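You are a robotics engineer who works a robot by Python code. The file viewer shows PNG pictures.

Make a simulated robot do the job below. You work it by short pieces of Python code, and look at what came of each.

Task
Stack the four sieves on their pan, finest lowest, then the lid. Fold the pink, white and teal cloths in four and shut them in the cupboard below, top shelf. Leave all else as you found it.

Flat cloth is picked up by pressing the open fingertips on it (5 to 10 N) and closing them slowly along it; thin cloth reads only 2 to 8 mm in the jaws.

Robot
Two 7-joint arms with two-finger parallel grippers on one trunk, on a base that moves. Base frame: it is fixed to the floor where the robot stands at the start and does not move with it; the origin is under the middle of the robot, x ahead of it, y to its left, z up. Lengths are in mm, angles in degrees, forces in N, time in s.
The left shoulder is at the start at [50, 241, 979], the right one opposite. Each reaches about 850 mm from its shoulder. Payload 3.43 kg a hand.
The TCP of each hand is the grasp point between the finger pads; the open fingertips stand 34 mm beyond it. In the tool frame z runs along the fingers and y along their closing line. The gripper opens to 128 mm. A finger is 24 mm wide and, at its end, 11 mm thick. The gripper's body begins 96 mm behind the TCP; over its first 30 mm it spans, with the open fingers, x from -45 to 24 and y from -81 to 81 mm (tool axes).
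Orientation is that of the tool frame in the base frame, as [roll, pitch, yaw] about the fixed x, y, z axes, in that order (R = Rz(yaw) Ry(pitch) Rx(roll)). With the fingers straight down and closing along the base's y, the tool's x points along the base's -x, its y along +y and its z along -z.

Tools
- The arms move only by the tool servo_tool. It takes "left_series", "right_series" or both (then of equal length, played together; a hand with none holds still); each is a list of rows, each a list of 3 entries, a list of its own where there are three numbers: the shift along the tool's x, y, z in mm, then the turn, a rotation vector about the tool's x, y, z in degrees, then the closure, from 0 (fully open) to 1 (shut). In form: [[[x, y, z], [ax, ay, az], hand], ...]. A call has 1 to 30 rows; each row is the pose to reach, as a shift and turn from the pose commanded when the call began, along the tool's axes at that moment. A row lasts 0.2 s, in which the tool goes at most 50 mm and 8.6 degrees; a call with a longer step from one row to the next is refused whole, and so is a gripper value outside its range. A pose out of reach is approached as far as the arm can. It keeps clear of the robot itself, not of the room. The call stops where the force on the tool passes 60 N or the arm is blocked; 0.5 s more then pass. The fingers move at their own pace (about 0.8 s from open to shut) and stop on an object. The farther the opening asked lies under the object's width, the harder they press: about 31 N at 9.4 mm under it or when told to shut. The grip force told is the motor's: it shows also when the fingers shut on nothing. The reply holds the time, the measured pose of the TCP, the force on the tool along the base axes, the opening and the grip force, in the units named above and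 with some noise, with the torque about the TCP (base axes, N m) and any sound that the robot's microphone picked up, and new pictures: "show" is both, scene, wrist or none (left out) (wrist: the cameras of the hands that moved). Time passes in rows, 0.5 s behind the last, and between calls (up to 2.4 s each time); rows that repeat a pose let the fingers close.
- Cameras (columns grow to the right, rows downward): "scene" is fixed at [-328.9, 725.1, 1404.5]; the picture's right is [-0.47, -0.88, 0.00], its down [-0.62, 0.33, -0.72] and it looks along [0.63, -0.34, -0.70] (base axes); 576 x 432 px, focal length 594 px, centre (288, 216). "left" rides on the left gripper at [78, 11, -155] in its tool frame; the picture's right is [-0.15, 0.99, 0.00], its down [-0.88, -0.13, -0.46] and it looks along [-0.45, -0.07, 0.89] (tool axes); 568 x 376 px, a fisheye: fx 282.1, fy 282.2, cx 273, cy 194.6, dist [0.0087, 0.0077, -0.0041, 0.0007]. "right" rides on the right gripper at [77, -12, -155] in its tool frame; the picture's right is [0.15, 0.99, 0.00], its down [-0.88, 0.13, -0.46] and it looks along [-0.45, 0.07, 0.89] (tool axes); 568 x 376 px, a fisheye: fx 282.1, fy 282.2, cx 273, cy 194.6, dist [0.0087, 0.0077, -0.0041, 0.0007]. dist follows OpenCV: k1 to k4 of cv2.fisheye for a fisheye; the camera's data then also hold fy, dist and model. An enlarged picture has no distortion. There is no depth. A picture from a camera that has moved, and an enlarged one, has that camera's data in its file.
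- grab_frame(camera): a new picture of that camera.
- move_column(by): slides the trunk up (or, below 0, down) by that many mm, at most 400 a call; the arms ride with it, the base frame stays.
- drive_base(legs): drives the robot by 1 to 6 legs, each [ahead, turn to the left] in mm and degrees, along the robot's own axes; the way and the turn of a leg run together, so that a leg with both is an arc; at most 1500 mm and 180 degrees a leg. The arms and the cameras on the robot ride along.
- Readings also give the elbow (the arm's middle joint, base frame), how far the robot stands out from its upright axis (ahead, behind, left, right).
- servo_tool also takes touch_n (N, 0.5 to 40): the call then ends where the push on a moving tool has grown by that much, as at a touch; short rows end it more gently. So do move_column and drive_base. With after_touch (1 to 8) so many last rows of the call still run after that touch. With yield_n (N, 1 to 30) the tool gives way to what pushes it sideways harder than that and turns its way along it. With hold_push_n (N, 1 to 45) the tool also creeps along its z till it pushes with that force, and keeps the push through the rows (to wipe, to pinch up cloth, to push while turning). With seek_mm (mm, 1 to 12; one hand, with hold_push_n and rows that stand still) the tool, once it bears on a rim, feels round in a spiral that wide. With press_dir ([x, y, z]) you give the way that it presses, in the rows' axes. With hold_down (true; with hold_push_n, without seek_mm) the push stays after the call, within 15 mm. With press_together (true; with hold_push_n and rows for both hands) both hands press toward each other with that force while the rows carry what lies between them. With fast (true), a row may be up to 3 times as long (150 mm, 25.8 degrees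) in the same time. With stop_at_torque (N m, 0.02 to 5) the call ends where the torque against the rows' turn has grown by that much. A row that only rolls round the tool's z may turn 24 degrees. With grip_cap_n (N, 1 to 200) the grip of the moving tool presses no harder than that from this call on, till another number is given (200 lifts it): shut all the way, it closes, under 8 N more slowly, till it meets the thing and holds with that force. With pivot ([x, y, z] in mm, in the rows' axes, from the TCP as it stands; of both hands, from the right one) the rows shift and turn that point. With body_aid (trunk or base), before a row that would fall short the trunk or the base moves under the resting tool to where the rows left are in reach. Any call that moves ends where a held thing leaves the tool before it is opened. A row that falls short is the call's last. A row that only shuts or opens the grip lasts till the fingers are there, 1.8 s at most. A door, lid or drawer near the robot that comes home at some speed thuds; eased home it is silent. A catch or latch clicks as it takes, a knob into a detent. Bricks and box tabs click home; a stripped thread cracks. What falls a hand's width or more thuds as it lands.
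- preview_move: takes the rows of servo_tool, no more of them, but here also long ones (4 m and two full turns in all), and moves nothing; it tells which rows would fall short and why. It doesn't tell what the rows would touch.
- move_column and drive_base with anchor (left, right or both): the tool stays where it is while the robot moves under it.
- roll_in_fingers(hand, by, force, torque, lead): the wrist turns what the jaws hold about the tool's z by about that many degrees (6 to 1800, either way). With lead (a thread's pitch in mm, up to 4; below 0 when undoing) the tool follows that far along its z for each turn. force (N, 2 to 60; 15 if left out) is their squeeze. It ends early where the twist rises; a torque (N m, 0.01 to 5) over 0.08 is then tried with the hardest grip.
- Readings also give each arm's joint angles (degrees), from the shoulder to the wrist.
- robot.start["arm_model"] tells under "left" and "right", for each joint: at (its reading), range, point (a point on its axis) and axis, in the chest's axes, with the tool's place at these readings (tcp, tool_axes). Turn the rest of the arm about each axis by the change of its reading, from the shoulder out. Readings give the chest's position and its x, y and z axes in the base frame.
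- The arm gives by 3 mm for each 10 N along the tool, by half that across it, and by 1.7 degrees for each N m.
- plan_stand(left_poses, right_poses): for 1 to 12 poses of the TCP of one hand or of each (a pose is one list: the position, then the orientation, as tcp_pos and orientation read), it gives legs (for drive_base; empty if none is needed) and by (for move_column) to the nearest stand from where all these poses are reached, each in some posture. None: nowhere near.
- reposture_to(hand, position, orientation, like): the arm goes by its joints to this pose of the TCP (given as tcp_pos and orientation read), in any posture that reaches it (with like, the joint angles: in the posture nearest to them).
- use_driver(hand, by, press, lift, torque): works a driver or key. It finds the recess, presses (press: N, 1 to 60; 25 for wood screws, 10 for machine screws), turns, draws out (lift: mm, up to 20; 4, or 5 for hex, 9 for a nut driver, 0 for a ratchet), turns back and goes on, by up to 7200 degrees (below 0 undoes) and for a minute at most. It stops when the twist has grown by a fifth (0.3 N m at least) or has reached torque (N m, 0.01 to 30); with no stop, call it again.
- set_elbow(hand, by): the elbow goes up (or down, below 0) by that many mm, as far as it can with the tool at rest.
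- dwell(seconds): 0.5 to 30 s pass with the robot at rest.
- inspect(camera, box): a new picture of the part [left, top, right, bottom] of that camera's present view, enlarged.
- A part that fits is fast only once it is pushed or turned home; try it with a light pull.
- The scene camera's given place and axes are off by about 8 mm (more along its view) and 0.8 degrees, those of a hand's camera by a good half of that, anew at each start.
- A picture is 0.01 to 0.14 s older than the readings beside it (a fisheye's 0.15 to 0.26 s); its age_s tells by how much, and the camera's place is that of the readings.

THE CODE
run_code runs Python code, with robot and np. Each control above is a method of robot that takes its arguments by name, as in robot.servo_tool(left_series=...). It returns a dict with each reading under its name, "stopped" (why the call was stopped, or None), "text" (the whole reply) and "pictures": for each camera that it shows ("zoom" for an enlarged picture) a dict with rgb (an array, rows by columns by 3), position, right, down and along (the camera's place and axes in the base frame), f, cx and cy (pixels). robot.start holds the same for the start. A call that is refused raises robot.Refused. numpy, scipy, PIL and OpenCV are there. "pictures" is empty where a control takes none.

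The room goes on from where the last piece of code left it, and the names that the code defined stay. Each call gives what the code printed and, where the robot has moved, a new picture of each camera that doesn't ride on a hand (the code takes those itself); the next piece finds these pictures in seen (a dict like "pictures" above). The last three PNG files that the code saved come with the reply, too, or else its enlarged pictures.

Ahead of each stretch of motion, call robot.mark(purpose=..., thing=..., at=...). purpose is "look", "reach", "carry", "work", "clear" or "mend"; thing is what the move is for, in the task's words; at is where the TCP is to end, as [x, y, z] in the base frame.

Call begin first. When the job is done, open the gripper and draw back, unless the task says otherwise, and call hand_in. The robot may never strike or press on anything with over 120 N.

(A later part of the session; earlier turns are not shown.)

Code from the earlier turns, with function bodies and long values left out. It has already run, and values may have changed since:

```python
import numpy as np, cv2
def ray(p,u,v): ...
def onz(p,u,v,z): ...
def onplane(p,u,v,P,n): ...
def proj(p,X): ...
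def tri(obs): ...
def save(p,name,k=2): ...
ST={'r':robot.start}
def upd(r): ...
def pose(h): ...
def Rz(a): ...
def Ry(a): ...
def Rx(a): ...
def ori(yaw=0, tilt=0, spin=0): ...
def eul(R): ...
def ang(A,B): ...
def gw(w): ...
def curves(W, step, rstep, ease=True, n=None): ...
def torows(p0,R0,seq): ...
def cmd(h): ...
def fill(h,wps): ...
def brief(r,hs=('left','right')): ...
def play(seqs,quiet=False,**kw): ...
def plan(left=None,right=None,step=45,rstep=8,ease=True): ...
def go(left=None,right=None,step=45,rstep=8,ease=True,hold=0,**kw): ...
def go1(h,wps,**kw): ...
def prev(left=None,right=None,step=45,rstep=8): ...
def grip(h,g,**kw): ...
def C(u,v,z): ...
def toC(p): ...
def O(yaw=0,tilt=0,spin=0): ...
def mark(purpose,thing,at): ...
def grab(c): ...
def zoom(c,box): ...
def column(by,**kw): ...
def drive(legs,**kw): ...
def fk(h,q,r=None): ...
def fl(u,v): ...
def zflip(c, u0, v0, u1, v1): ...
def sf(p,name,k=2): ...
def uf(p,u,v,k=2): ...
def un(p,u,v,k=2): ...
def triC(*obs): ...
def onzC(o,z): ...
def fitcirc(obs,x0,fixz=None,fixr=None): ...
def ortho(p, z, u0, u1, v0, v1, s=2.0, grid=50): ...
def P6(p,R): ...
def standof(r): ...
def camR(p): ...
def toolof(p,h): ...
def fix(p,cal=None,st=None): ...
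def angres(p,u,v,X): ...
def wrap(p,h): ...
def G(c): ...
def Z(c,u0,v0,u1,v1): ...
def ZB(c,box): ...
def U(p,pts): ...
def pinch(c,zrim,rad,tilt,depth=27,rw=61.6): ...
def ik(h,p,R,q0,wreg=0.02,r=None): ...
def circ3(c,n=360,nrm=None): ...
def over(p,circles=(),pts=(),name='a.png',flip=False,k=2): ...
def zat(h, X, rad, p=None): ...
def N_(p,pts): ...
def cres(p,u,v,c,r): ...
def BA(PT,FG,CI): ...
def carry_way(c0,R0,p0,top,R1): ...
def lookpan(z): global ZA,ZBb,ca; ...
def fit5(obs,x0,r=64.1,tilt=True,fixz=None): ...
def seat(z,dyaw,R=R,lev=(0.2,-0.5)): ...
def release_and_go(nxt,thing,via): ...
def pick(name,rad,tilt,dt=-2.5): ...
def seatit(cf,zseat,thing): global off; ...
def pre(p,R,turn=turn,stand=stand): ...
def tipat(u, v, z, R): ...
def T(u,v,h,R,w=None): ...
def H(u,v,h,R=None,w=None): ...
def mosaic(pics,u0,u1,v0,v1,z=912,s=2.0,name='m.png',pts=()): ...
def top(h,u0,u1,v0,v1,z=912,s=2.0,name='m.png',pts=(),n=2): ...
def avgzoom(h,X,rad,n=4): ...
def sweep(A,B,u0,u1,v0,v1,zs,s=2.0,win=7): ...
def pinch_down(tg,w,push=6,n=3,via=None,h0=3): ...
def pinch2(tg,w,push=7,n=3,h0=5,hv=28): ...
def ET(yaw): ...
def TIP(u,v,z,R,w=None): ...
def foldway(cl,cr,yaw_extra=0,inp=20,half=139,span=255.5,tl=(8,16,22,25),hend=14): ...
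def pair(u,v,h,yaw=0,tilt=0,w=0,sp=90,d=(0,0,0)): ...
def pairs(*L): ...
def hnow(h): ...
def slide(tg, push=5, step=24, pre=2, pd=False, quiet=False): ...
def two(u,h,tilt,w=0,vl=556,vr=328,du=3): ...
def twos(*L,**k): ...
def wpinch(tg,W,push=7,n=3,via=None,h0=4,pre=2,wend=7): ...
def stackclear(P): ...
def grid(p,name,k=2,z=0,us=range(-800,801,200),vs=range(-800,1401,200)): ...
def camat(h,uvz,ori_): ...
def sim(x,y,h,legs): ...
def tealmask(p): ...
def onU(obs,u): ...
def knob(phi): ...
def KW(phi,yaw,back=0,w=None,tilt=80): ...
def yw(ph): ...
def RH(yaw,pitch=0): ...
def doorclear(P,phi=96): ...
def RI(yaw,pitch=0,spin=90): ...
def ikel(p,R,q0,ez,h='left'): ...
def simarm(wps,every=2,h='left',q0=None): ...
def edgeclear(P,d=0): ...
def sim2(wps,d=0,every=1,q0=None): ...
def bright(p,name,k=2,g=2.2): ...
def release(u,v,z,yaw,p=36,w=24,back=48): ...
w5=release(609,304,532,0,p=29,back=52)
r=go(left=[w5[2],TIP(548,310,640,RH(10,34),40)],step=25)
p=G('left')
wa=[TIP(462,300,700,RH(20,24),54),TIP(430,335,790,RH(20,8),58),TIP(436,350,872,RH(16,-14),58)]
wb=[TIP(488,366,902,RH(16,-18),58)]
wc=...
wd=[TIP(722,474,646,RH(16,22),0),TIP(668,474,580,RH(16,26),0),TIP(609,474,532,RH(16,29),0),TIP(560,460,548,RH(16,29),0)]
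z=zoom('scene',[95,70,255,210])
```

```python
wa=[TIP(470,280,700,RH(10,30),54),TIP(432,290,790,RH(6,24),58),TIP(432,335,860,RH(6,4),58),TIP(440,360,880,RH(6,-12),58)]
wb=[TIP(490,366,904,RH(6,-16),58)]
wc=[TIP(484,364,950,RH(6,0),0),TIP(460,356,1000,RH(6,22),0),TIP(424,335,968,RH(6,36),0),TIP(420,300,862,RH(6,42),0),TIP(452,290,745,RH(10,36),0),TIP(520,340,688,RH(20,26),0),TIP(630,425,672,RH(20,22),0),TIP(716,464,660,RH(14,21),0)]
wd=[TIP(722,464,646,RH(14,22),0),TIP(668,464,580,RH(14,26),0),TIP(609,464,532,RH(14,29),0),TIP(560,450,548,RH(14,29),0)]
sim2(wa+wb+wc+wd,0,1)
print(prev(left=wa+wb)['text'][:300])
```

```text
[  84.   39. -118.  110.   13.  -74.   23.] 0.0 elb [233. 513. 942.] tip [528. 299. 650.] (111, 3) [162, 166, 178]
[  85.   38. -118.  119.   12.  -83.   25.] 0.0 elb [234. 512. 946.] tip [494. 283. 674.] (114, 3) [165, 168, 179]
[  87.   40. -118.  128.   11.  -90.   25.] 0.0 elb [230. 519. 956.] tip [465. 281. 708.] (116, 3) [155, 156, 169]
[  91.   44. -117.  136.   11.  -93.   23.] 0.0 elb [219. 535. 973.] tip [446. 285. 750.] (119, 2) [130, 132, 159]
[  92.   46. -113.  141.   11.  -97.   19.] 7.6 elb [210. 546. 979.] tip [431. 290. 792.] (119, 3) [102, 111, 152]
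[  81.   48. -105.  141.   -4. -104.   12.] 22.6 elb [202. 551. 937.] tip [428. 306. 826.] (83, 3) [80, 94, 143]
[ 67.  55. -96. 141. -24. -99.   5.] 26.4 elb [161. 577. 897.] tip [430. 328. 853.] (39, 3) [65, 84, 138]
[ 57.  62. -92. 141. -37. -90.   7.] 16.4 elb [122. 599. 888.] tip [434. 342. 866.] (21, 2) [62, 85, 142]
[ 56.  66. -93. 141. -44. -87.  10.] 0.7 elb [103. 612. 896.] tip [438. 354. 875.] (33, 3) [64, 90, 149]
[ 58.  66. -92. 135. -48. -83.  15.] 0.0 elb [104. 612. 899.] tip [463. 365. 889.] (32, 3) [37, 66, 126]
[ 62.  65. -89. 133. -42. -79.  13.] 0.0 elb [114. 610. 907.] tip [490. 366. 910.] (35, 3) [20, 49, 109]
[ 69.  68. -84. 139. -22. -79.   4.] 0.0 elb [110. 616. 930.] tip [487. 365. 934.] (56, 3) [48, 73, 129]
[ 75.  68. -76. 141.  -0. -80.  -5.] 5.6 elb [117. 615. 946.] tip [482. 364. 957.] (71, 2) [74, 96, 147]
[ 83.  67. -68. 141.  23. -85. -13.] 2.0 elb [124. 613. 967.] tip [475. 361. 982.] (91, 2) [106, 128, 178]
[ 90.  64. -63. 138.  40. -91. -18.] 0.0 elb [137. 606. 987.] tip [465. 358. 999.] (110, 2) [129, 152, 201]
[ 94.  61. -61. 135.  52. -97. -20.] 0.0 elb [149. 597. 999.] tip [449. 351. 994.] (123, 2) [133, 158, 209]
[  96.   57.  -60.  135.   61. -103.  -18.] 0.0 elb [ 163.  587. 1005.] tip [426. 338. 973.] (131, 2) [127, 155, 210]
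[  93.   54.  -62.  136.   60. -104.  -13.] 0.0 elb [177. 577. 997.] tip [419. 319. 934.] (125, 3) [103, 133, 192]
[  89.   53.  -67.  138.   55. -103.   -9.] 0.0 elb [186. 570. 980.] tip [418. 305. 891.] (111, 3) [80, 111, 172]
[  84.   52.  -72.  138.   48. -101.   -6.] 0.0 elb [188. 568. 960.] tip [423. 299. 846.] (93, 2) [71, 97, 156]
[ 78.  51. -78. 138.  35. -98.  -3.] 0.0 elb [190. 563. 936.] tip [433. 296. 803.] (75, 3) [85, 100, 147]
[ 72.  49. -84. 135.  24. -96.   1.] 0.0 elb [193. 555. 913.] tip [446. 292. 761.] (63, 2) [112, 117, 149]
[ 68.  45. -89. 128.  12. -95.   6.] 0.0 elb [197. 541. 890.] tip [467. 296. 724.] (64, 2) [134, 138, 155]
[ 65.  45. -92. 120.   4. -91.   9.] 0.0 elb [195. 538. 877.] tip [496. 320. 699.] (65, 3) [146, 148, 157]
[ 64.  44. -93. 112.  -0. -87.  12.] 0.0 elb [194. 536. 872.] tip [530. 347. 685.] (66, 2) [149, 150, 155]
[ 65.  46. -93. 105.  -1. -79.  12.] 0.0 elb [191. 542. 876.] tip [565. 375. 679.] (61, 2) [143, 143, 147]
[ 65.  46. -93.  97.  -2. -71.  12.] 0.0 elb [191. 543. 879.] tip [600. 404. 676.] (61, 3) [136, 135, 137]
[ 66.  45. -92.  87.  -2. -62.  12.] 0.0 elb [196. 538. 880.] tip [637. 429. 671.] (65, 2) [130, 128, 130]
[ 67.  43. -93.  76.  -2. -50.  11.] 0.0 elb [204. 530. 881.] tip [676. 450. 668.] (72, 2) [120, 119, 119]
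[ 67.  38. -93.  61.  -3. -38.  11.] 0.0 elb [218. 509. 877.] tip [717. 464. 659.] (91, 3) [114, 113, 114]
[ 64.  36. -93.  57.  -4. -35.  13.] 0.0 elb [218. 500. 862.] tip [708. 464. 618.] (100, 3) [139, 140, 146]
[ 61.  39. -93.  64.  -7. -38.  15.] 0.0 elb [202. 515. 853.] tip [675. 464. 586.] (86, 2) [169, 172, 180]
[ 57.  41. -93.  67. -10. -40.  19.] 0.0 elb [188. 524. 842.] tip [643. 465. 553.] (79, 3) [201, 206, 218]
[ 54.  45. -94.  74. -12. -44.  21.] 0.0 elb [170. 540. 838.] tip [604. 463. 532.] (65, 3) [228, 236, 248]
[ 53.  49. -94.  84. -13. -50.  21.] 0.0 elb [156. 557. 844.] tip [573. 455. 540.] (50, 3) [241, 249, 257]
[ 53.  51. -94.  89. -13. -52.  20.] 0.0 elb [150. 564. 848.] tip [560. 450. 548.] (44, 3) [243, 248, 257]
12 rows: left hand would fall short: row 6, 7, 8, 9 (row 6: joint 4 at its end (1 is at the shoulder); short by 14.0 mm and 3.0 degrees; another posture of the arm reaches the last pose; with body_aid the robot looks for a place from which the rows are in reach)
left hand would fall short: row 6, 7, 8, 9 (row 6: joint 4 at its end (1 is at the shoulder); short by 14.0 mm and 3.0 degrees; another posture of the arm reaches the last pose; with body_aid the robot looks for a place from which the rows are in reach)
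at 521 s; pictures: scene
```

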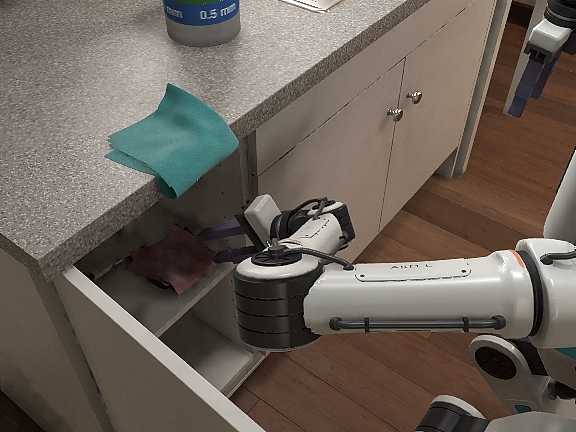

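```python
D=-50
q0=np.array(ST['r']['left_joint angles'])
wa=[TIP(452,320,720,RH(10,24),54),TIP(432,345,810,RH(8,6),58),TIP(440,360,880,RH(8,-12),58)]
wb=[TIP(490,366,904,RH(8,-16),58)]
wc=[TIP(484,365,950,RH(8,0),0),TIP(460,362,1000,RH(8,20),0),TIP(424,356,968,RH(8,32),0),TIP(420,356,862,RH(8,38),0),TIP(452,375,745,RH(12,32),0),TIP(530,425,688,RH(16,26),0),TIP(630,456,672,RH(14,22),0),TIP(712,464,660,RH(10,21),0)]
wd=[TIP(720,464,646,RH(10,22),0),TIP(668,464,580,RH(10,26),0),TIP(609,464,532,RH(10,29),0),TIP(560,455,548,RH(10,29),0)]
sim2(wa+wb+wc+wd,D,1)
sh=C(D,0,0)-C(0,0,0)
print(prev(left=[(w[0]-sh,w[1],w[2]) for w in wa+wb+wc[:5]])['text'][:300])
```

```text
[  85.   41. -119.  111.   11.  -73.   23.] 0.0 elb [177. 523. 947.] tip [484. 311. 661.] (111, 3) [182, 185, 195]
[  87.   44. -119.  120.    6.  -81.   24.] 0.0 elb [166. 538. 955.] tip [461. 316. 701.] (107, 2) [168, 168, 180]
[  89.   48. -121.  127.   -1.  -86.   24.] 0.0 elb [154. 552. 962.] tip [444. 325. 742.] (104, 2) [142, 143, 168]
[  90.   52. -123.  132.  -11.  -90.   24.] 0.0 elb [137. 568. 966.] tip [433. 338. 783.] (101, 3) [116, 124, 162]
[  91.   54. -125.  134.  -20.  -92.   25.] 0.0 elb [128. 577. 969.] tip [433. 347. 820.] (99, 3) [93, 108, 155]
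[  91.   55. -126.  133.  -28.  -94.   25.] 0.0 elb [125. 579. 969.] tip [436. 352. 852.] (98, 3) [74, 95, 150]
[  92.   55. -127.  130.  -35.  -95.   27.] 0.0 elb [123. 581. 970.] tip [441. 361. 881.] (96, 3) [60, 87, 147]
[  93.   53. -125.  122.  -34.  -90.   30.] 0.0 elb [131. 574. 976.] tip [482. 366. 897.] (104, 3) [18, 49, 110]
[  99.   56. -123.  126.  -24.  -84.   25.] 0.0 elb [120. 583. 996.] tip [489. 366. 920.] (120, 3) [31, 58, 117]
[ 107.   59. -119.  130.   -7.  -79.   17.] 0.0 elb [ 103.  592. 1020.] tip [485. 365. 945.] (144, 3) [61, 85, 139]
[ 116.   61. -114.  132.   13.  -76.    8.] 0.0 elb [  88.  597. 1043.] tip [479. 364. 970.] (171, 3) [91, 114, 165]
[ 123.   61. -109.  130.   33.  -75.   -2.] 0.0 elb [  78.  597. 1064.] tip [470. 363. 995.] (197, 3) [122, 144, 193]
[ 128.   60. -106.  128.   48.  -77.   -8.] 0.0 elb [  73.  595. 1077.] tip [455. 361. 998.] (210, 2) [133, 157, 207]
[ 129.   60. -104.  129.   59.  -80.  -10.] 0.0 elb [  69.  595. 1081.] tip [427. 356. 975.] (214, 2) [127, 155, 211]
[ 126.   61. -106.  130.   58.  -79.   -9.] 0.0 elb [  73.  597. 1072.] tip [422. 356. 932.] (205, 2) [99, 129, 189]
[ 122.   61. -109.  132.   54.  -77.   -6.] 0.0 elb [  79.  598. 1059.] tip [421. 356. 886.] (191, 3) [77, 108, 169]
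[ 116.   61. -113.  133.   46.  -76.   -0.] 0.0 elb [  88.  597. 1044.] tip [422. 357. 841.] (172, 3) [76, 101, 158]
[ 109.   59. -117.  132.   34.  -75.    7.] 0.0 elb [ 100.  593. 1025.] tip [431. 362. 798.] (150, 3) [93, 106, 152]
[ 102.   57. -120.  128.   23.  -74.   13.] 0.0 elb [ 113.  587. 1005.] tip [446. 371. 758.] (130, 3) [118, 122, 152]
[  96.   55. -122.  121.   14.  -71.   18.] 0.0 elb [125. 579. 987.] tip [469. 387. 724.] (113, 3) [137, 140, 155]
[  92.   53. -122.  112.    9.  -67.   21.] 0.0 elb [134. 572. 974.] tip [501. 408. 700.] (102, 3) [145, 147, 154]
[  89.   50. -122.  102.    6.  -62.   24.] 0.0 elb [145. 561. 963.] tip [538. 429. 686.] (96, 3) [147, 147, 151]
[  87.   47. -122.   91.    4.  -54.   25.] 0.0 elb [157. 548. 955.] tip [580. 444. 678.] (95, 3) [141, 140, 142]
[  85.   42. -121.   78.    2.  -46.   27.] 0.0 elb [172. 529. 944.] tip [624. 455. 673.] (100, 3) [135, 133, 134]
[  82.   36. -120.   63.    1.  -36.   28.] 0.0 elb [188. 502. 930.] tip [668. 461. 668.] (111, 3) [121, 123, 123]
[  77.   27. -118.   42.   -1.  -23.   30.] 0.0 elb [205. 460. 905.] tip [712. 464. 660.] (132, 3) [111, 114, 117]
[  72.   23. -118.   33.   -1.  -18.   32.] 0.0 elb [206. 440. 880.] tip [708. 464. 619.] (132, 6) [135, 138, 146]
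[  71.   28. -117.   43.   -5.  -24.   34.] 0.0 elb [194. 465. 878.] tip [675. 464. 587.] (126, 6) [163, 169, 181]
[  69.   31. -117.   49.   -8.  -27.   36.] 0.0 elb [183. 480. 869.] tip [644. 465. 554.] (120, 6) [194, 202, 218]
[  68.   36. -117.   59.  -10.  -33.   37.] 0.0 elb [170. 503. 870.] tip [605. 464. 532.] (102, 3) [220, 231, 249]
[  69.   42. -118.   71.  -10.  -39.   36.] 0.0 elb [157. 527. 882.] tip [573. 458. 540.] (80, 2) [234, 246, 258]
[  70.   44. -119.   77.  -10.  -42.   35.] 0.0 elb [151. 537. 889.] tip [560. 455. 548.] (72, 2) [237, 250, 258]
21 rows: every row is in reach
every row is in reach
at 521 s; pictures: scene
```

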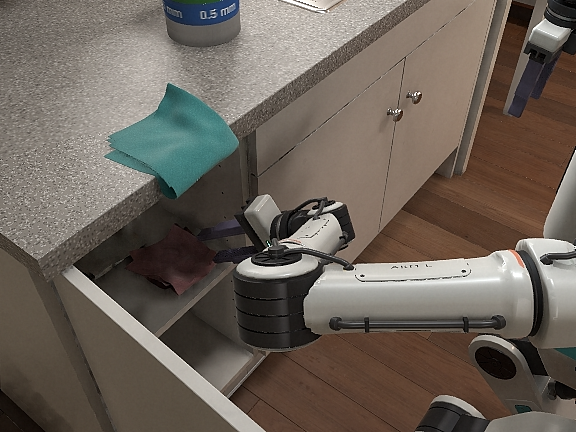

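```python
p=G('right');bright(p,'r.png',2,1.2)
```

```text
at 521 s; pictures: r.png
```

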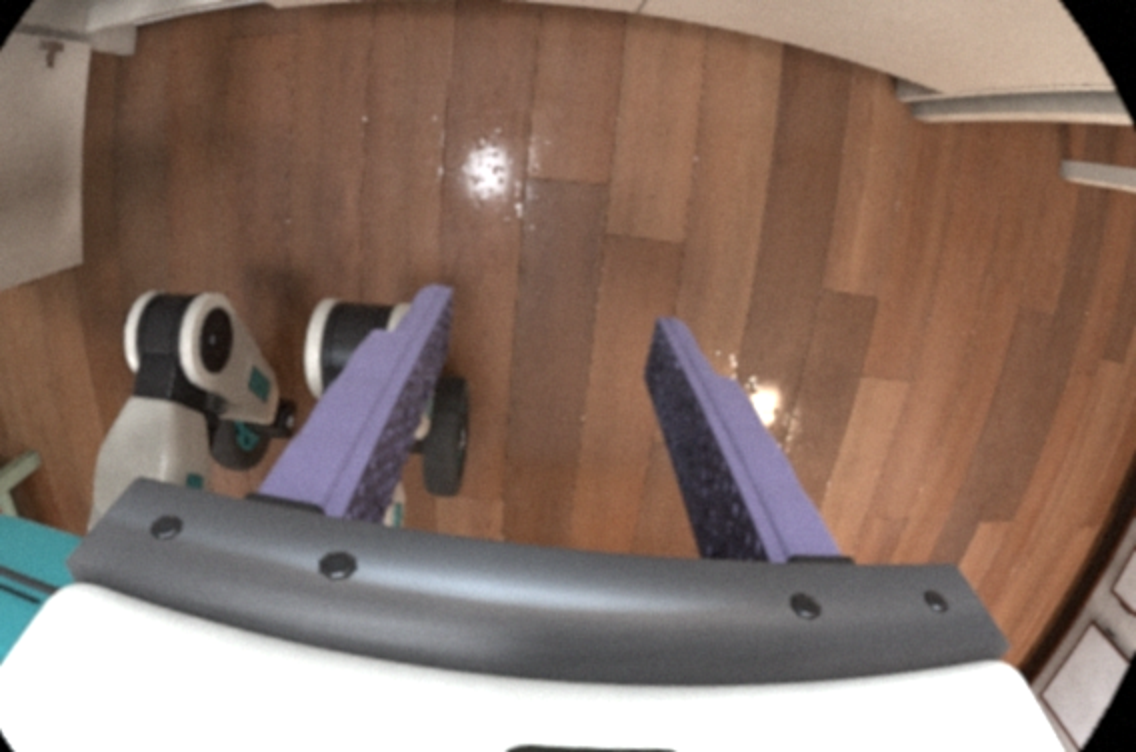

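```python
g=onzC(un(p,35,460),0);print(np.round(g))
mark('reach','teal cloth',wb[0][0])
t0=ST['r']['time']
r=drive([[-50,0]]);print(r['stopped'],r['time']-t0)
if not r['stopped']:
    r=go(left=wa[:2],step=40)
    P,_=fk('left',np.array(ST['r']['left_joint angles']));print(edgeclear(P),doorclear(P))
    p=G('left');save(p,'l.png',2)
```

```text
[-411. 1118.    0.]
  left uvz [471.4 306.4 659.2] ori [123.9, -0.2, 124.9] F [-1.6, 0.1, -2.3] w 39.7 gf 0.1 q [84, 38, -118, 105, 13, -68, 21] elb [184. 515. 942.]
  right uvz [ 173.3 -229.1  807. ] ori [-179.9, -5.6, 21.2] F [3.9, -2.5, 2.3] w 69.8 gf 0.0 q [86, 85, -70, 138, -82, 97, 56] elb [ -42. -450.  981.]
[-153.9, 32.6, 24.0] [-125.7   94.6    0. ] [640.0, 280.0, 490.0, 610.0]
None 1.1000000000000227
  left uvz [398.4 340.5 813.3] ori [96.1, -0.2, 123.2] F [-2.6, 0.0, -2.0] w 57.7 gf 0.0 q [89, 54, -122, 133, -17, -91, 23] elb [128. 578. 964.]
  > left joints allow a turn about the tool's z of: [210.0, -250.0]
[99, 112, 157] (94, 3, array([131., 568., 959.]))
at 524 s; pictures: scene, l.png
```

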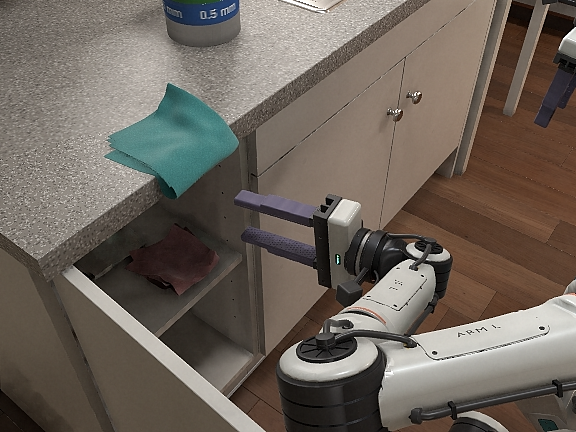

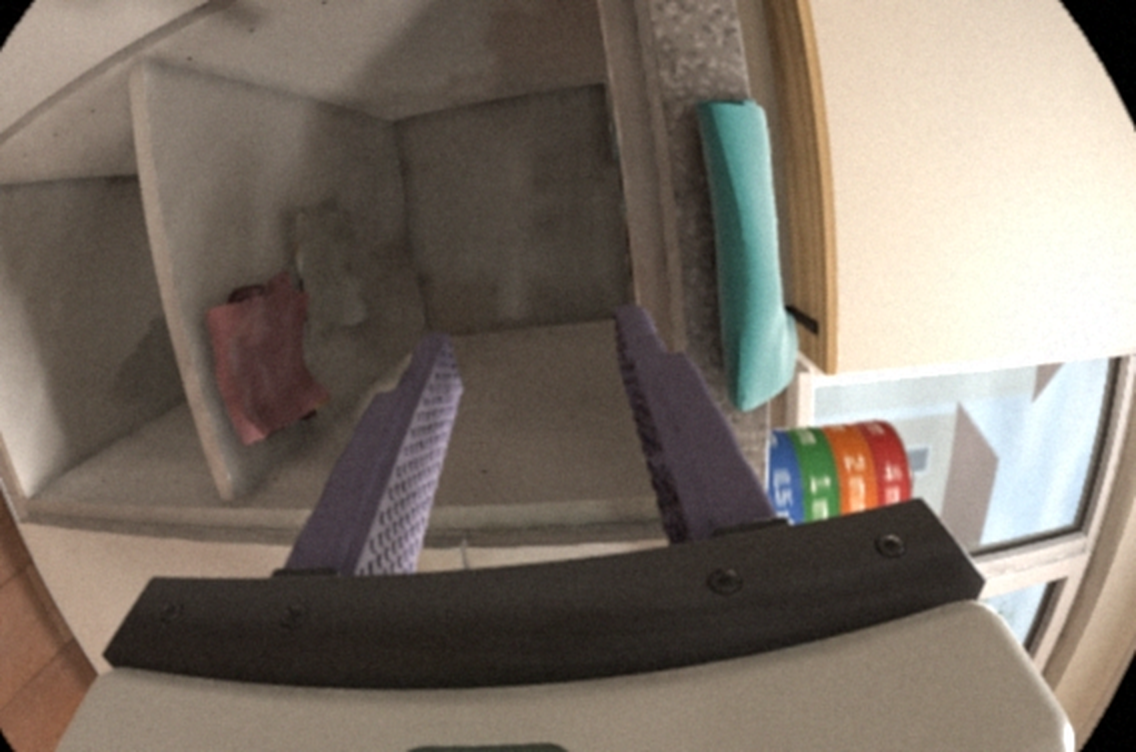

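```python
pA=p
zA=zat('left',(475,368,900),95)
r=go(left=[TIP(440,361,888,RH(8,-12),64)],step=35)
P,_=fk('left',np.array(ST['r']['left_joint angles']));print(edgeclear(P),doorclear(P))
p=G('left');save(p,'l.png',2)
s=grab('scene');z=zoom('scene',[130,80,290,220]);save(z,'z.png',1)
```

```text
left uvz [407.2 356.6 880.8] ori [78.1, 0.0, 123.2] F [-2.4, 1.0, -2.7] w 63.5 gf 0.0 q [87, 57, -121, 131, -35, -93, 23] elb [114. 588. 960.]
  > left joints allow a turn about the tool's z of: [210.0, -160.0]
[60, 88, 149] (86, 3, array([122., 570., 949.]))
at 525 s; pictures: scene, l.png, z.png
```

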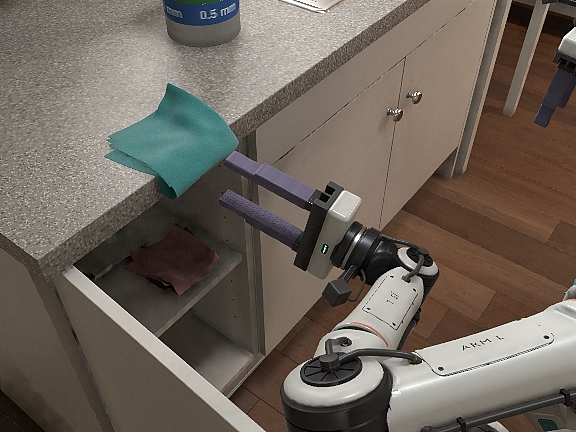

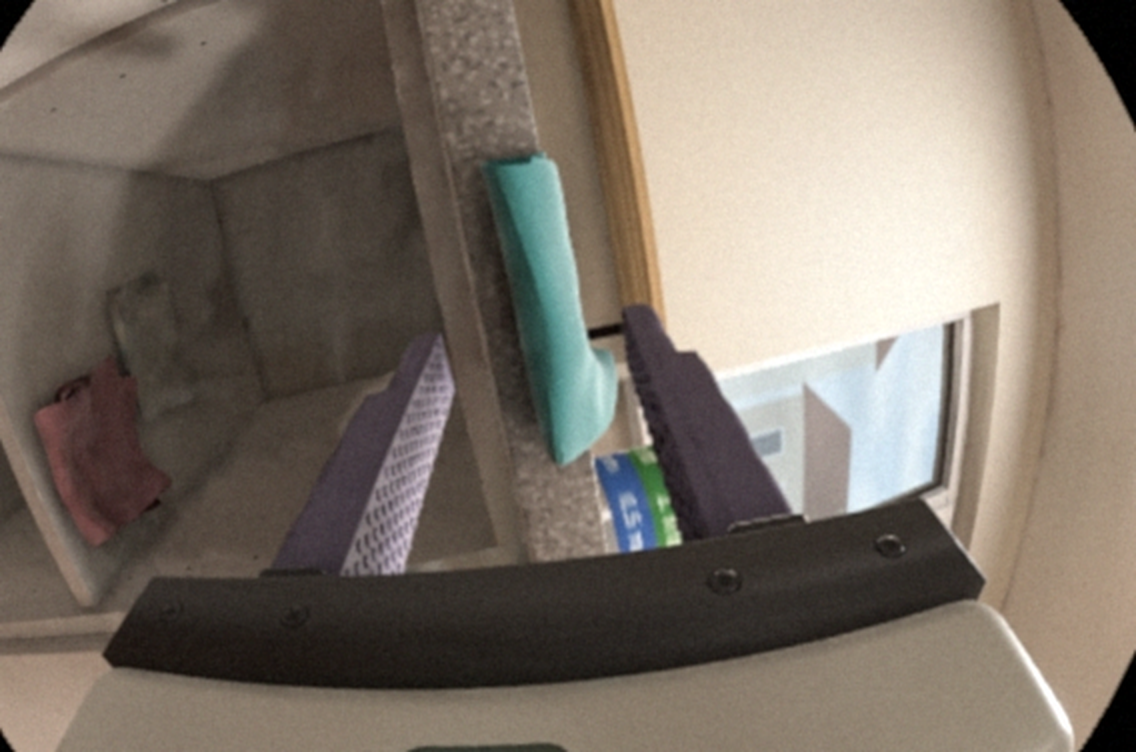

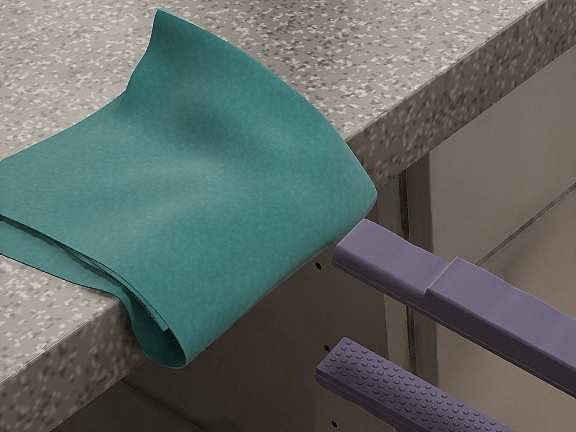

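```python
for nm,pp,pts in [('A',pA,[(697,105),(708,180),(717,260),(724,340),(742,408),(765,110),(778,260)]),('B',p,[(484,167),(502,240),(516,300),(535,380),(560,463),(555,165),(578,300)])]:
    for px in pts:
        print(nm,px,np.round(onU(un(pp,*px),468)),np.round(onU(un(pp,*px),485)))
print(triC([un(pA,697,105),un(p,484,167)]) if True else '')
print(triC([un(pA,742,408),un(p,560,463)]))
for px in [(512,20),(535,140),(597,500)]: print('edge',np.round(onU(un(p,*px),495)))
```

```text
A (697, 105) [468. 430. 882.] [485. 433. 885.]
A (708, 180) [468. 400. 883.] [485. 400. 886.]
A (717, 260) [468. 367. 884.] [485. 365. 887.]
A (724, 340) [468. 333. 885.] [485. 329. 888.]
A (742, 408) [468. 302. 892.] [485. 295. 895.]
A (765, 110) [468. 427. 910.] [485. 429. 915.]
A (778, 260) [468. 365. 910.] [485. 363. 914.]
B (484, 167) [468. 431. 886.] [485. 433. 888.]
B (502, 240) [468. 401. 888.] [485. 401. 889.]
B (516, 300) [468. 377. 889.] [485. 374. 891.]
B (535, 380) [468. 342. 890.] [485. 337. 892.]
B (560, 463) [468. 302. 894.] [485. 294. 897.]
B (555, 165) [468. 427. 914.] [485. 428. 918.]
B (578, 300) [468. 372. 914.] [485. 369. 918.]
Traceback (most recent call last):
  File "code208", line 5, in <module>
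    print(triC([un(pA,697,105),un(p,484,167)]) if True else '')
          ~~~~^^^^^^^^^^^^^^^^^^^^^^^^^^^^^^^^
ValueError: not enough values to unpack (expected 3, got 2)
at 525 s; pictures: none, as the robot has not moved
```

```python
r=go(left=[TIP(470,364,903,RH(6,-4),64)],step=22)
r=go(left=[TIP(491,366,910,RH(5,-1),64)],step=10,touch_n=7)
print(r['stopped'],hnow('left'))
P,_=fk('left',np.array(ST['r']['left_joint angles']));print(edgeclear(P),doorclear(P))
p=G('left');save(p,'l0.png',2)
s=grab('scene');z=zoom('scene',[130,80,290,220]);save(z,'z.png',1)
```

```text
left uvz [435.5 360.8 900.5] ori [85.8, -0.1, 121.2] F [-2.0, -0.1, -2.3] w 63.5 gf 0.1 q [94, 61, -116, 131, -21, -80, 19] elb [ 99. 599. 982.]
  > left joints allow a turn about the tool's z of: [210.0, -170.0]
  left uvz [455.8 363.3 908.9] ori [89.0, 0.2, 120.2] F [-0.7, 0.3, 1.0] w 63.5 gf 0.1 q [97, 61, -114, 128, -14, -74, 17] elb [ 95. 601. 991.]
  > left joints allow a turn about the tool's z of: [210.0, -170.0]
None (np.float64(489.6966970912564), np.float64(366.37343446919976), np.float64(-1.2066217962175187))
[26, 54, 114] (113, 3, array([119., 567., 978.]))
at 528 s; pictures: scene, l0.png, z.png
```

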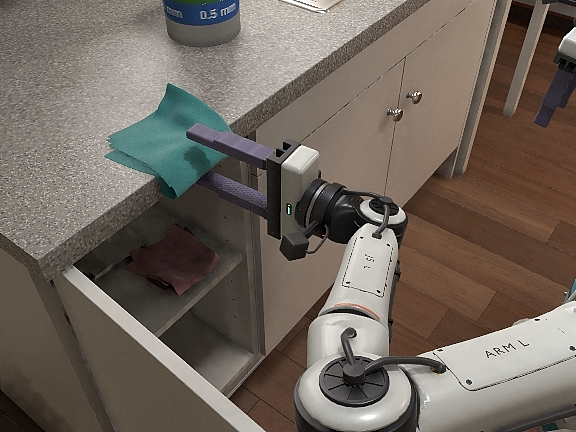

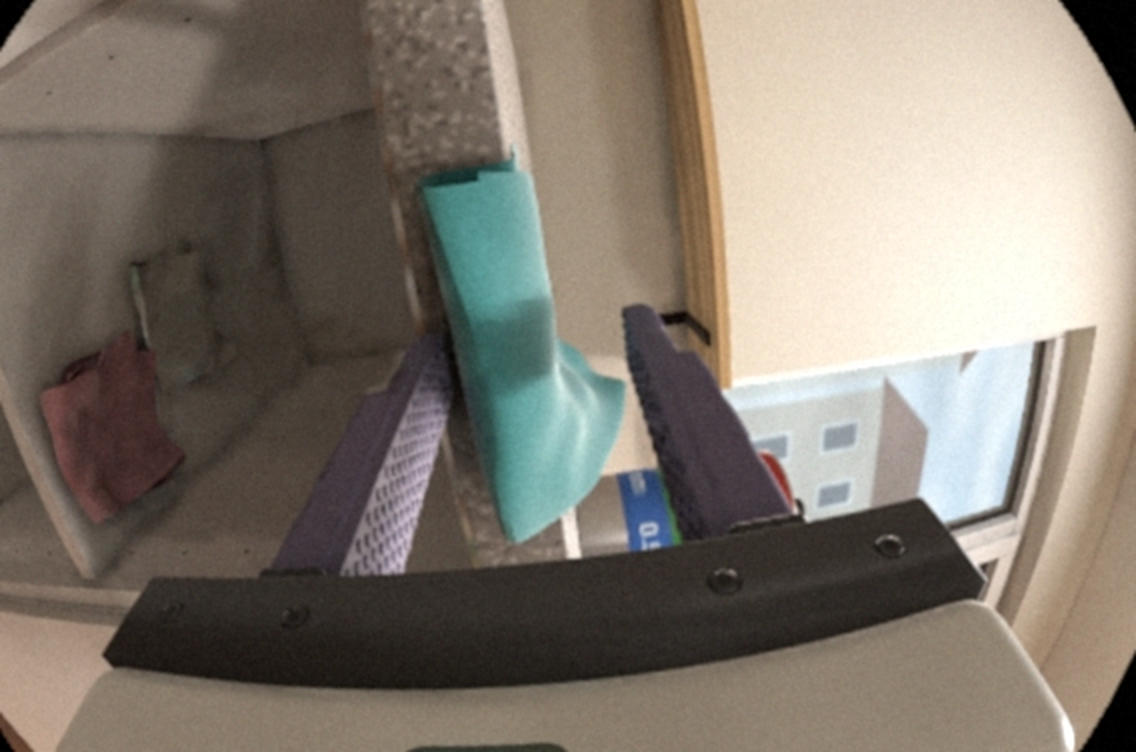

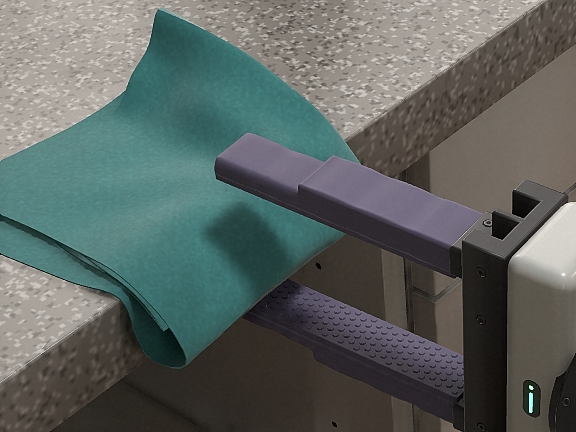

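```python
r=go(left=[TIP(491.5,366,914,RH(5,-1),40)],step=10)
r=grip('left',1.0)
p=G('left');save(p,'l.png',2)
s=grab('scene');z=zoom('scene',[100,70,280,220]);save(z,'z.png',1)
```

```text
left uvz [456.7 363.9 912.7] ori [89.0, 0.2, 120.2] F [-0.7, -0.4, -0.4] w 39.7 gf 0.1 q [98, 62, -114, 128, -13, -73, 16] elb [ 94. 603. 992.]
  > left joints allow a turn about the tool's z of: [210.0, -260.0]
  left uvz [457.2 363.2 912.8] ori [89.0, 0.2, 120.2] F [0.2, 1.3, 0.7] w 3.1 gf 30.9 q [98, 61, -114, 128, -13, -74, 16] elb [ 95. 601. 992.]
  > left joints allow a turn about the tool's z of: [210.0, -260.0]
at 530 s; pictures: scene, l.png, z.png
```

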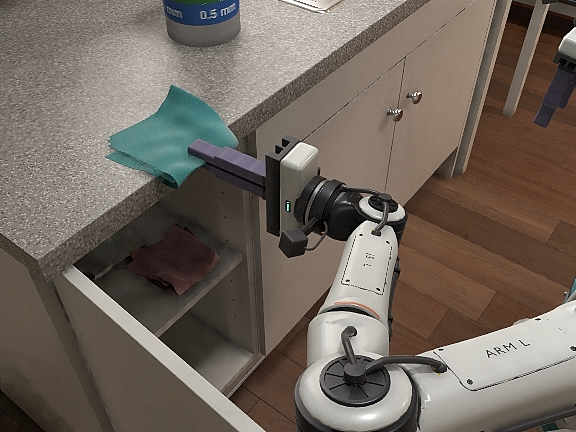

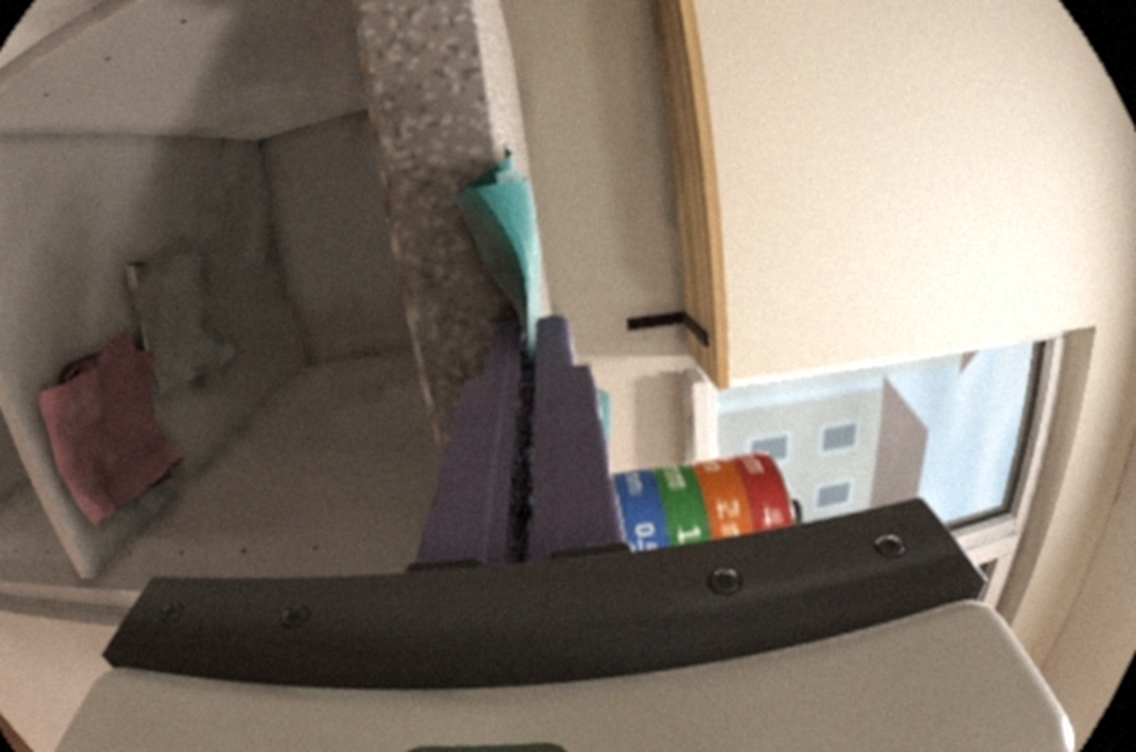

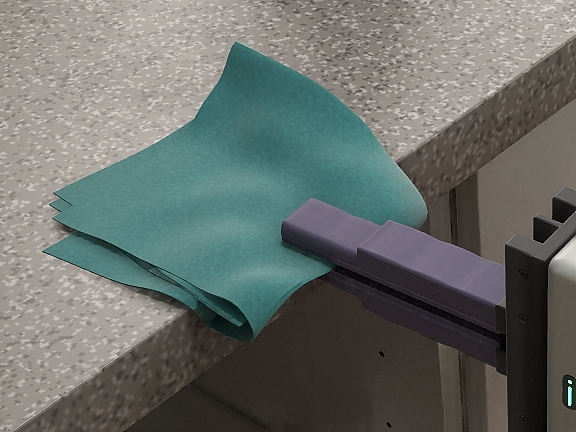

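```python
wc1=[TIP(482,365,955,RH(6,7),0),TIP(458,362,1000,RH(7,20),0),TIP(422,356,968,RH(8,32),0),TIP(418,352,862,RH(10,38),0)]
wc2=[TIP(450,360,745,RH(16,32),0),TIP(530,400,690,RH(20,26),0)]
wc3=[TIP(630,450,674,RH(16,22),0),TIP(708,466,660,RH(10,21),0)]
wd=[TIP(720,468,646,RH(10,22),0),TIP(706,468,622,RH(10,23),0),TIP(668,468,580,RH(10,26),0),TIP(632,468,550,RH(10,28),0)]
sim2(wc1+wc2+wc3+wd+[TIP(609,468,532,RH(10,29),0),TIP(560,455,548,RH(12,29),0)],0,1)
print(prev(left=wc1+wc2+wc3+wd)['text'][:300])
```

```text
[ 104.   63. -112.  131.   -2.  -73.   11.] 0.0 elb [  89.  604. 1007.] tip [487. 366. 935.] (133, 3) [54, 78, 133]
[ 113.   63. -106.  131.   21.  -74.    0.] 0.0 elb [  80.  605. 1034.] tip [476. 364. 972.] (165, 3) [96, 119, 169]
[ 121.   62. -101.  129.   41.  -77.   -9.] 0.0 elb [  76.  601. 1058.] tip [ 462.  362. 1000.] (191, 3) [131, 154, 203]
[124.  61. -99. 129.  53. -81. -11.] 0.0 elb [  74.  599. 1067.] tip [437. 359. 988.] (200, 2) [133, 159, 213]
[123.  60. -99. 129.  59. -83. -11.] 0.0 elb [  79.  596. 1068.] tip [421. 355. 957.] (200, 2) [117, 146, 204]
[ 119.   60. -102.  131.   55.  -82.   -6.] 0.0 elb [  86.  595. 1057.] tip [419. 353. 912.] (188, 3) [88, 119, 181]
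[ 114.   59. -105.  132.   51.  -81.   -3.] 0.0 elb [  95.  594. 1045.] tip [418. 352. 867.] (174, 2) [75, 105, 165]
[ 108.   58. -109.  133.   40.  -81.    5.] 0.0 elb [ 108.  588. 1028.] tip [422. 353. 824.] (156, 3) [82, 103, 157]
[ 102.   55. -113.  130.   30.  -82.   11.] 0.0 elb [ 125.  579. 1009.] tip [434. 356. 782.] (138, 3) [103, 113, 153]
[  95.   51. -115.  125.   21.  -81.   17.] 0.0 elb [142. 565. 988.] tip [451. 360. 743.] (122, 3) [128, 131, 155]
[  91.   48. -117.  117.   15.  -78.   21.] 0.0 elb [153. 555. 971.] tip [480. 374. 714.] (111, 3) [140, 142, 154]
[  88.   46. -118.  107.   11.  -74.   23.] 0.0 elb [161. 545. 959.] tip [515. 392. 695.] (106, 3) [144, 145, 152]
[  86.   44. -118.   98.    9.  -67.   24.] 0.0 elb [166. 539. 952.] tip [553. 412. 685.] (104, 3) [142, 141, 146]
[  85.   43. -118.   88.    6.  -58.   24.] 0.0 elb [170. 533. 946.] tip [591. 433. 679.] (103, 3) [136, 135, 137]
[  83.   40. -118.   76.    4.  -48.   25.] 0.0 elb [178. 520. 937.] tip [631. 450. 674.] (105, 3) [131, 129, 130]
[  81.   35. -118.   61.    2.  -36.   26.] 0.0 elb [190. 499. 925.] tip [673. 461. 668.] (113, 3) [119, 121, 121]
[  76.   27. -116.   39.   -1.  -21.   29.] 0.0 elb [205. 457. 899.] tip [714. 467. 655.] (130, 6) [113, 115, 119]
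[  72.   25. -115.   35.   -4.  -20.   31.] 0.0 elb [202. 450. 879.] tip [703. 468. 618.] (127, 6) [140, 143, 151]
[  70.   29. -115.   44.   -6.  -24.   33.] 0.0 elb [191. 470. 875.] tip [673. 468. 584.] (121, 6) [167, 173, 184]
[  69.   33. -115.   52.   -8.  -28.   34.] 0.0 elb [179. 490. 871.] tip [638. 468. 555.] (114, 4) [195, 203, 218]
[  67.   37. -115.   60.  -10.  -33.   36.] 0.0 elb [166. 508. 867.] tip [602. 467. 532.] (97, 2) [223, 234, 251]
[  68.   42. -116.   71.   -9.  -41.   34.] 0.0 elb [155. 527. 877.] tip [572. 460. 539.] (80, 3) [235, 248, 259]
[  69.   43. -116.   77.   -8.  -44.   33.] 0.0 elb [151. 535. 884.] tip [560. 455. 548.] (73, 3) [237, 249, 257]
21 rows: every row is in reach
every row is in reach
at 530 s; pictures: scene
```

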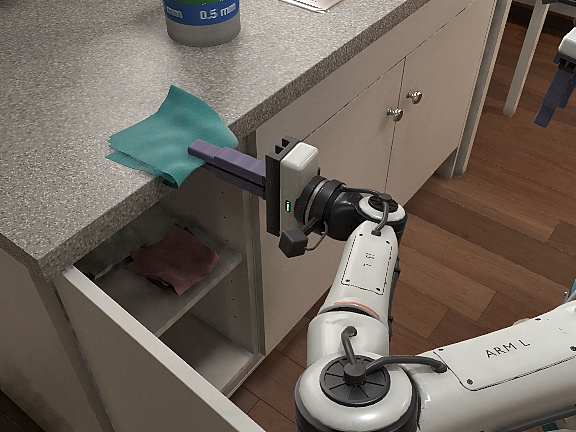

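```python
mark('carry','teal cloth',TIP(609,468,532,RH(10,29),0)[0])
r=go(left=wc1+wc2[:1],step=26)
P,_=fk('left',np.array(ST['r']['left_joint angles']));print(edgeclear(P),doorclear(P))
p=G('left');save(p,'l.png',2)
s=grab('scene');z=zoom('scene',[130,180,350,345]);save(z,'z.png',1)
```

```text
left uvz [421.7 352.3 762.4] ori [121.9, 0.2, 130.9] F [-0.6, 1.1, 0.6] w 3.1 gf 30.7 q [97, 50, -118, 125, 21, -80, 19] elb [143. 564. 997.]
  > left joints allow a turn about the tool's z of: [210.0, -240.0]
[128, 131, 156] (130, 3, array([152., 546., 988.]))
at 534 s; pictures: scene, l.png, z.png
```

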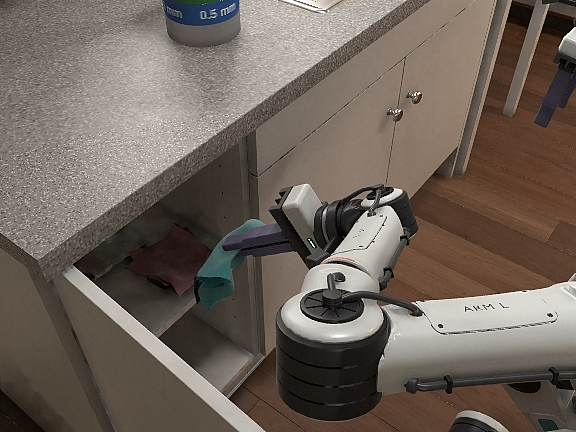

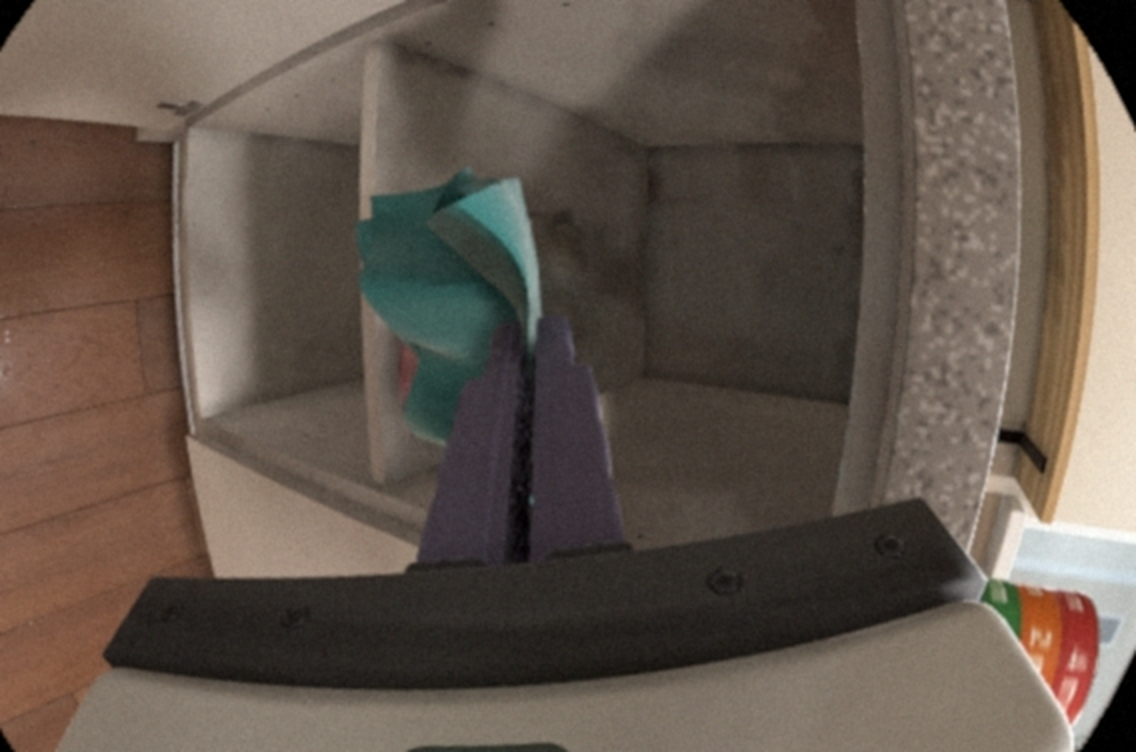

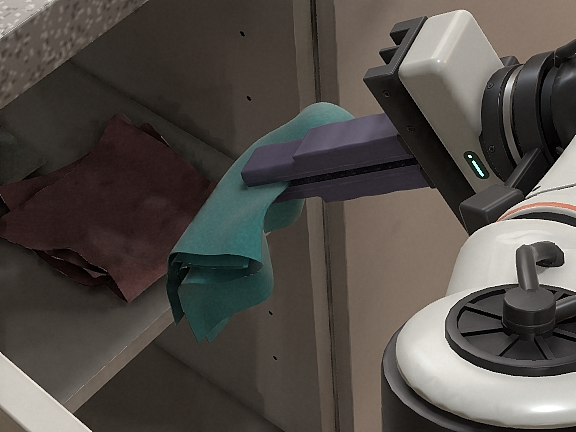

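```python
r=go(left=wc2[1:]+wc3,step=30)
P,_=fk('left',np.array(ST['r']['left_joint angles']));print(edgeclear(P),doorclear(P))
p=G('left');bright(p,'l.png',2,1.7)
s=grab('scene');z=zoom('scene',[40,190,240,340]);bright(z,'z.png',1,1.6)
```

```text
left uvz [675.7 460.8 671.9] ori [111.2, 0.0, 125.3] F [-0.3, -0.7, 0.2] w 3.1 gf 30.8 q [77, 28, -118, 44, 0, -24, 29] elb [203. 467. 908.]
  > left joints allow a turn about the tool's z of: [230.0, -360.0]
[112, 115, 118] (127, 3, array([291., 464., 863.]))
at 538 s; pictures: scene, l.png, z.png
```

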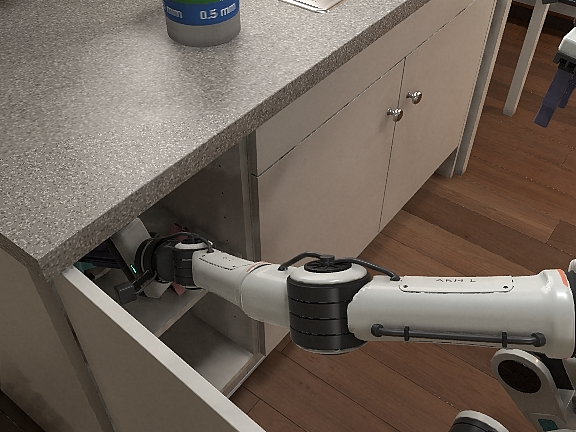

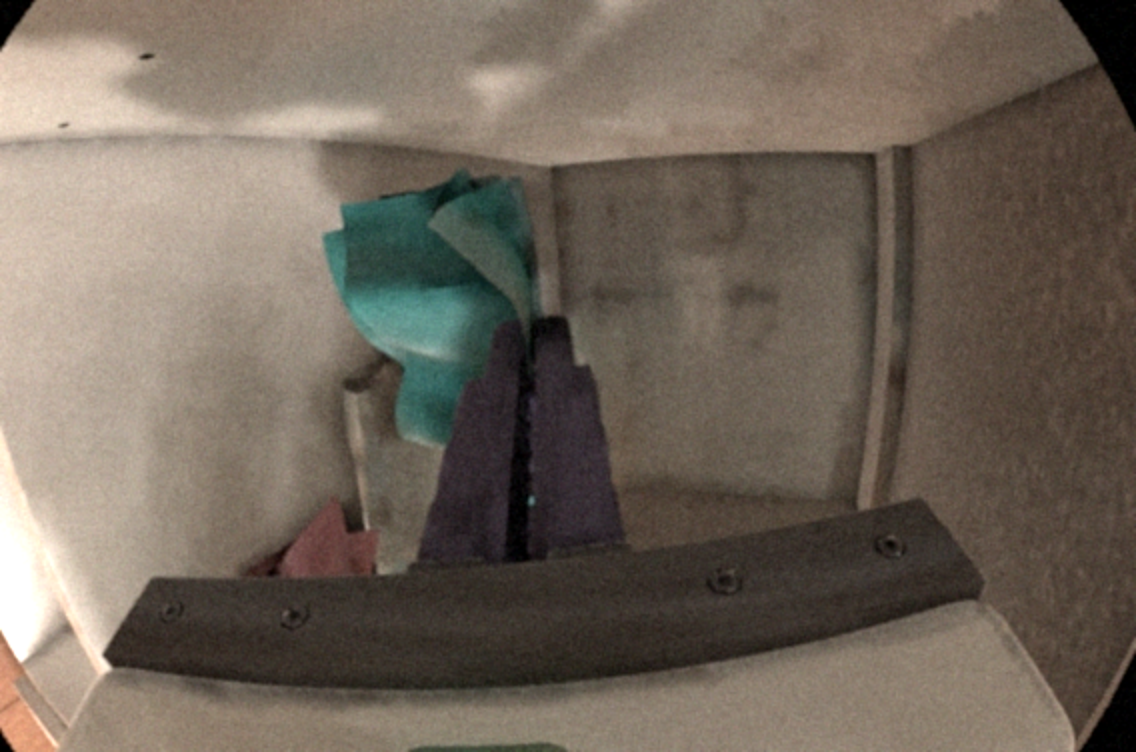

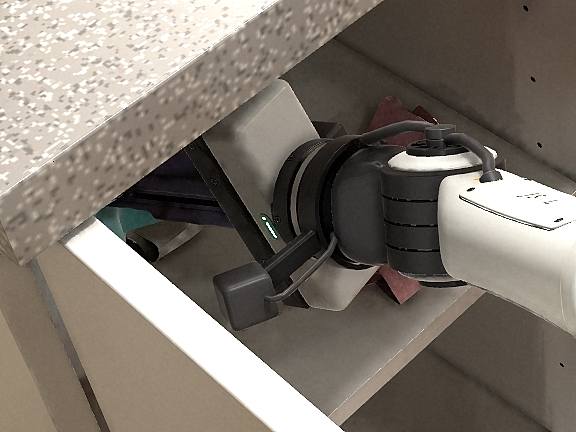

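```python
wd=[TIP(722,470,646,RH(10,22),0),TIP(712,470,627,RH(9,22),0),TIP(684,469,606,RH(8,24),0),TIP(655,468,577,RH(8,26),0),TIP(632,467,552,RH(8,28),0)]
r=go(left=wd,step=17)
P,_=fk('left',np.array(ST['r']['left_joint angles']));print(edgeclear(P),doorclear(P))
p=G('left');bright(p,'l.png',2,1.7)
r=robot.inspect(camera='left',box=[160,20,360,220]);bright(r['pictures']['zoom'],'z.png',1,1.5)
```

```text
left uvz [601.2 462.3 567.4] ori [117.9, -0.1, 123.0] F [0.1, -0.8, 1.3] w 3.1 gf 31.2 q [68, 34, -116, 54, -11, -27, 36] elb [176. 497. 873.]
  > left joints allow a turn about the tool's z of: [230.0, -360.0]
[201, 210, 225] (107, 3, array([218., 493., 839.]))
at 541 s; pictures: scene, l.png, z.png
```

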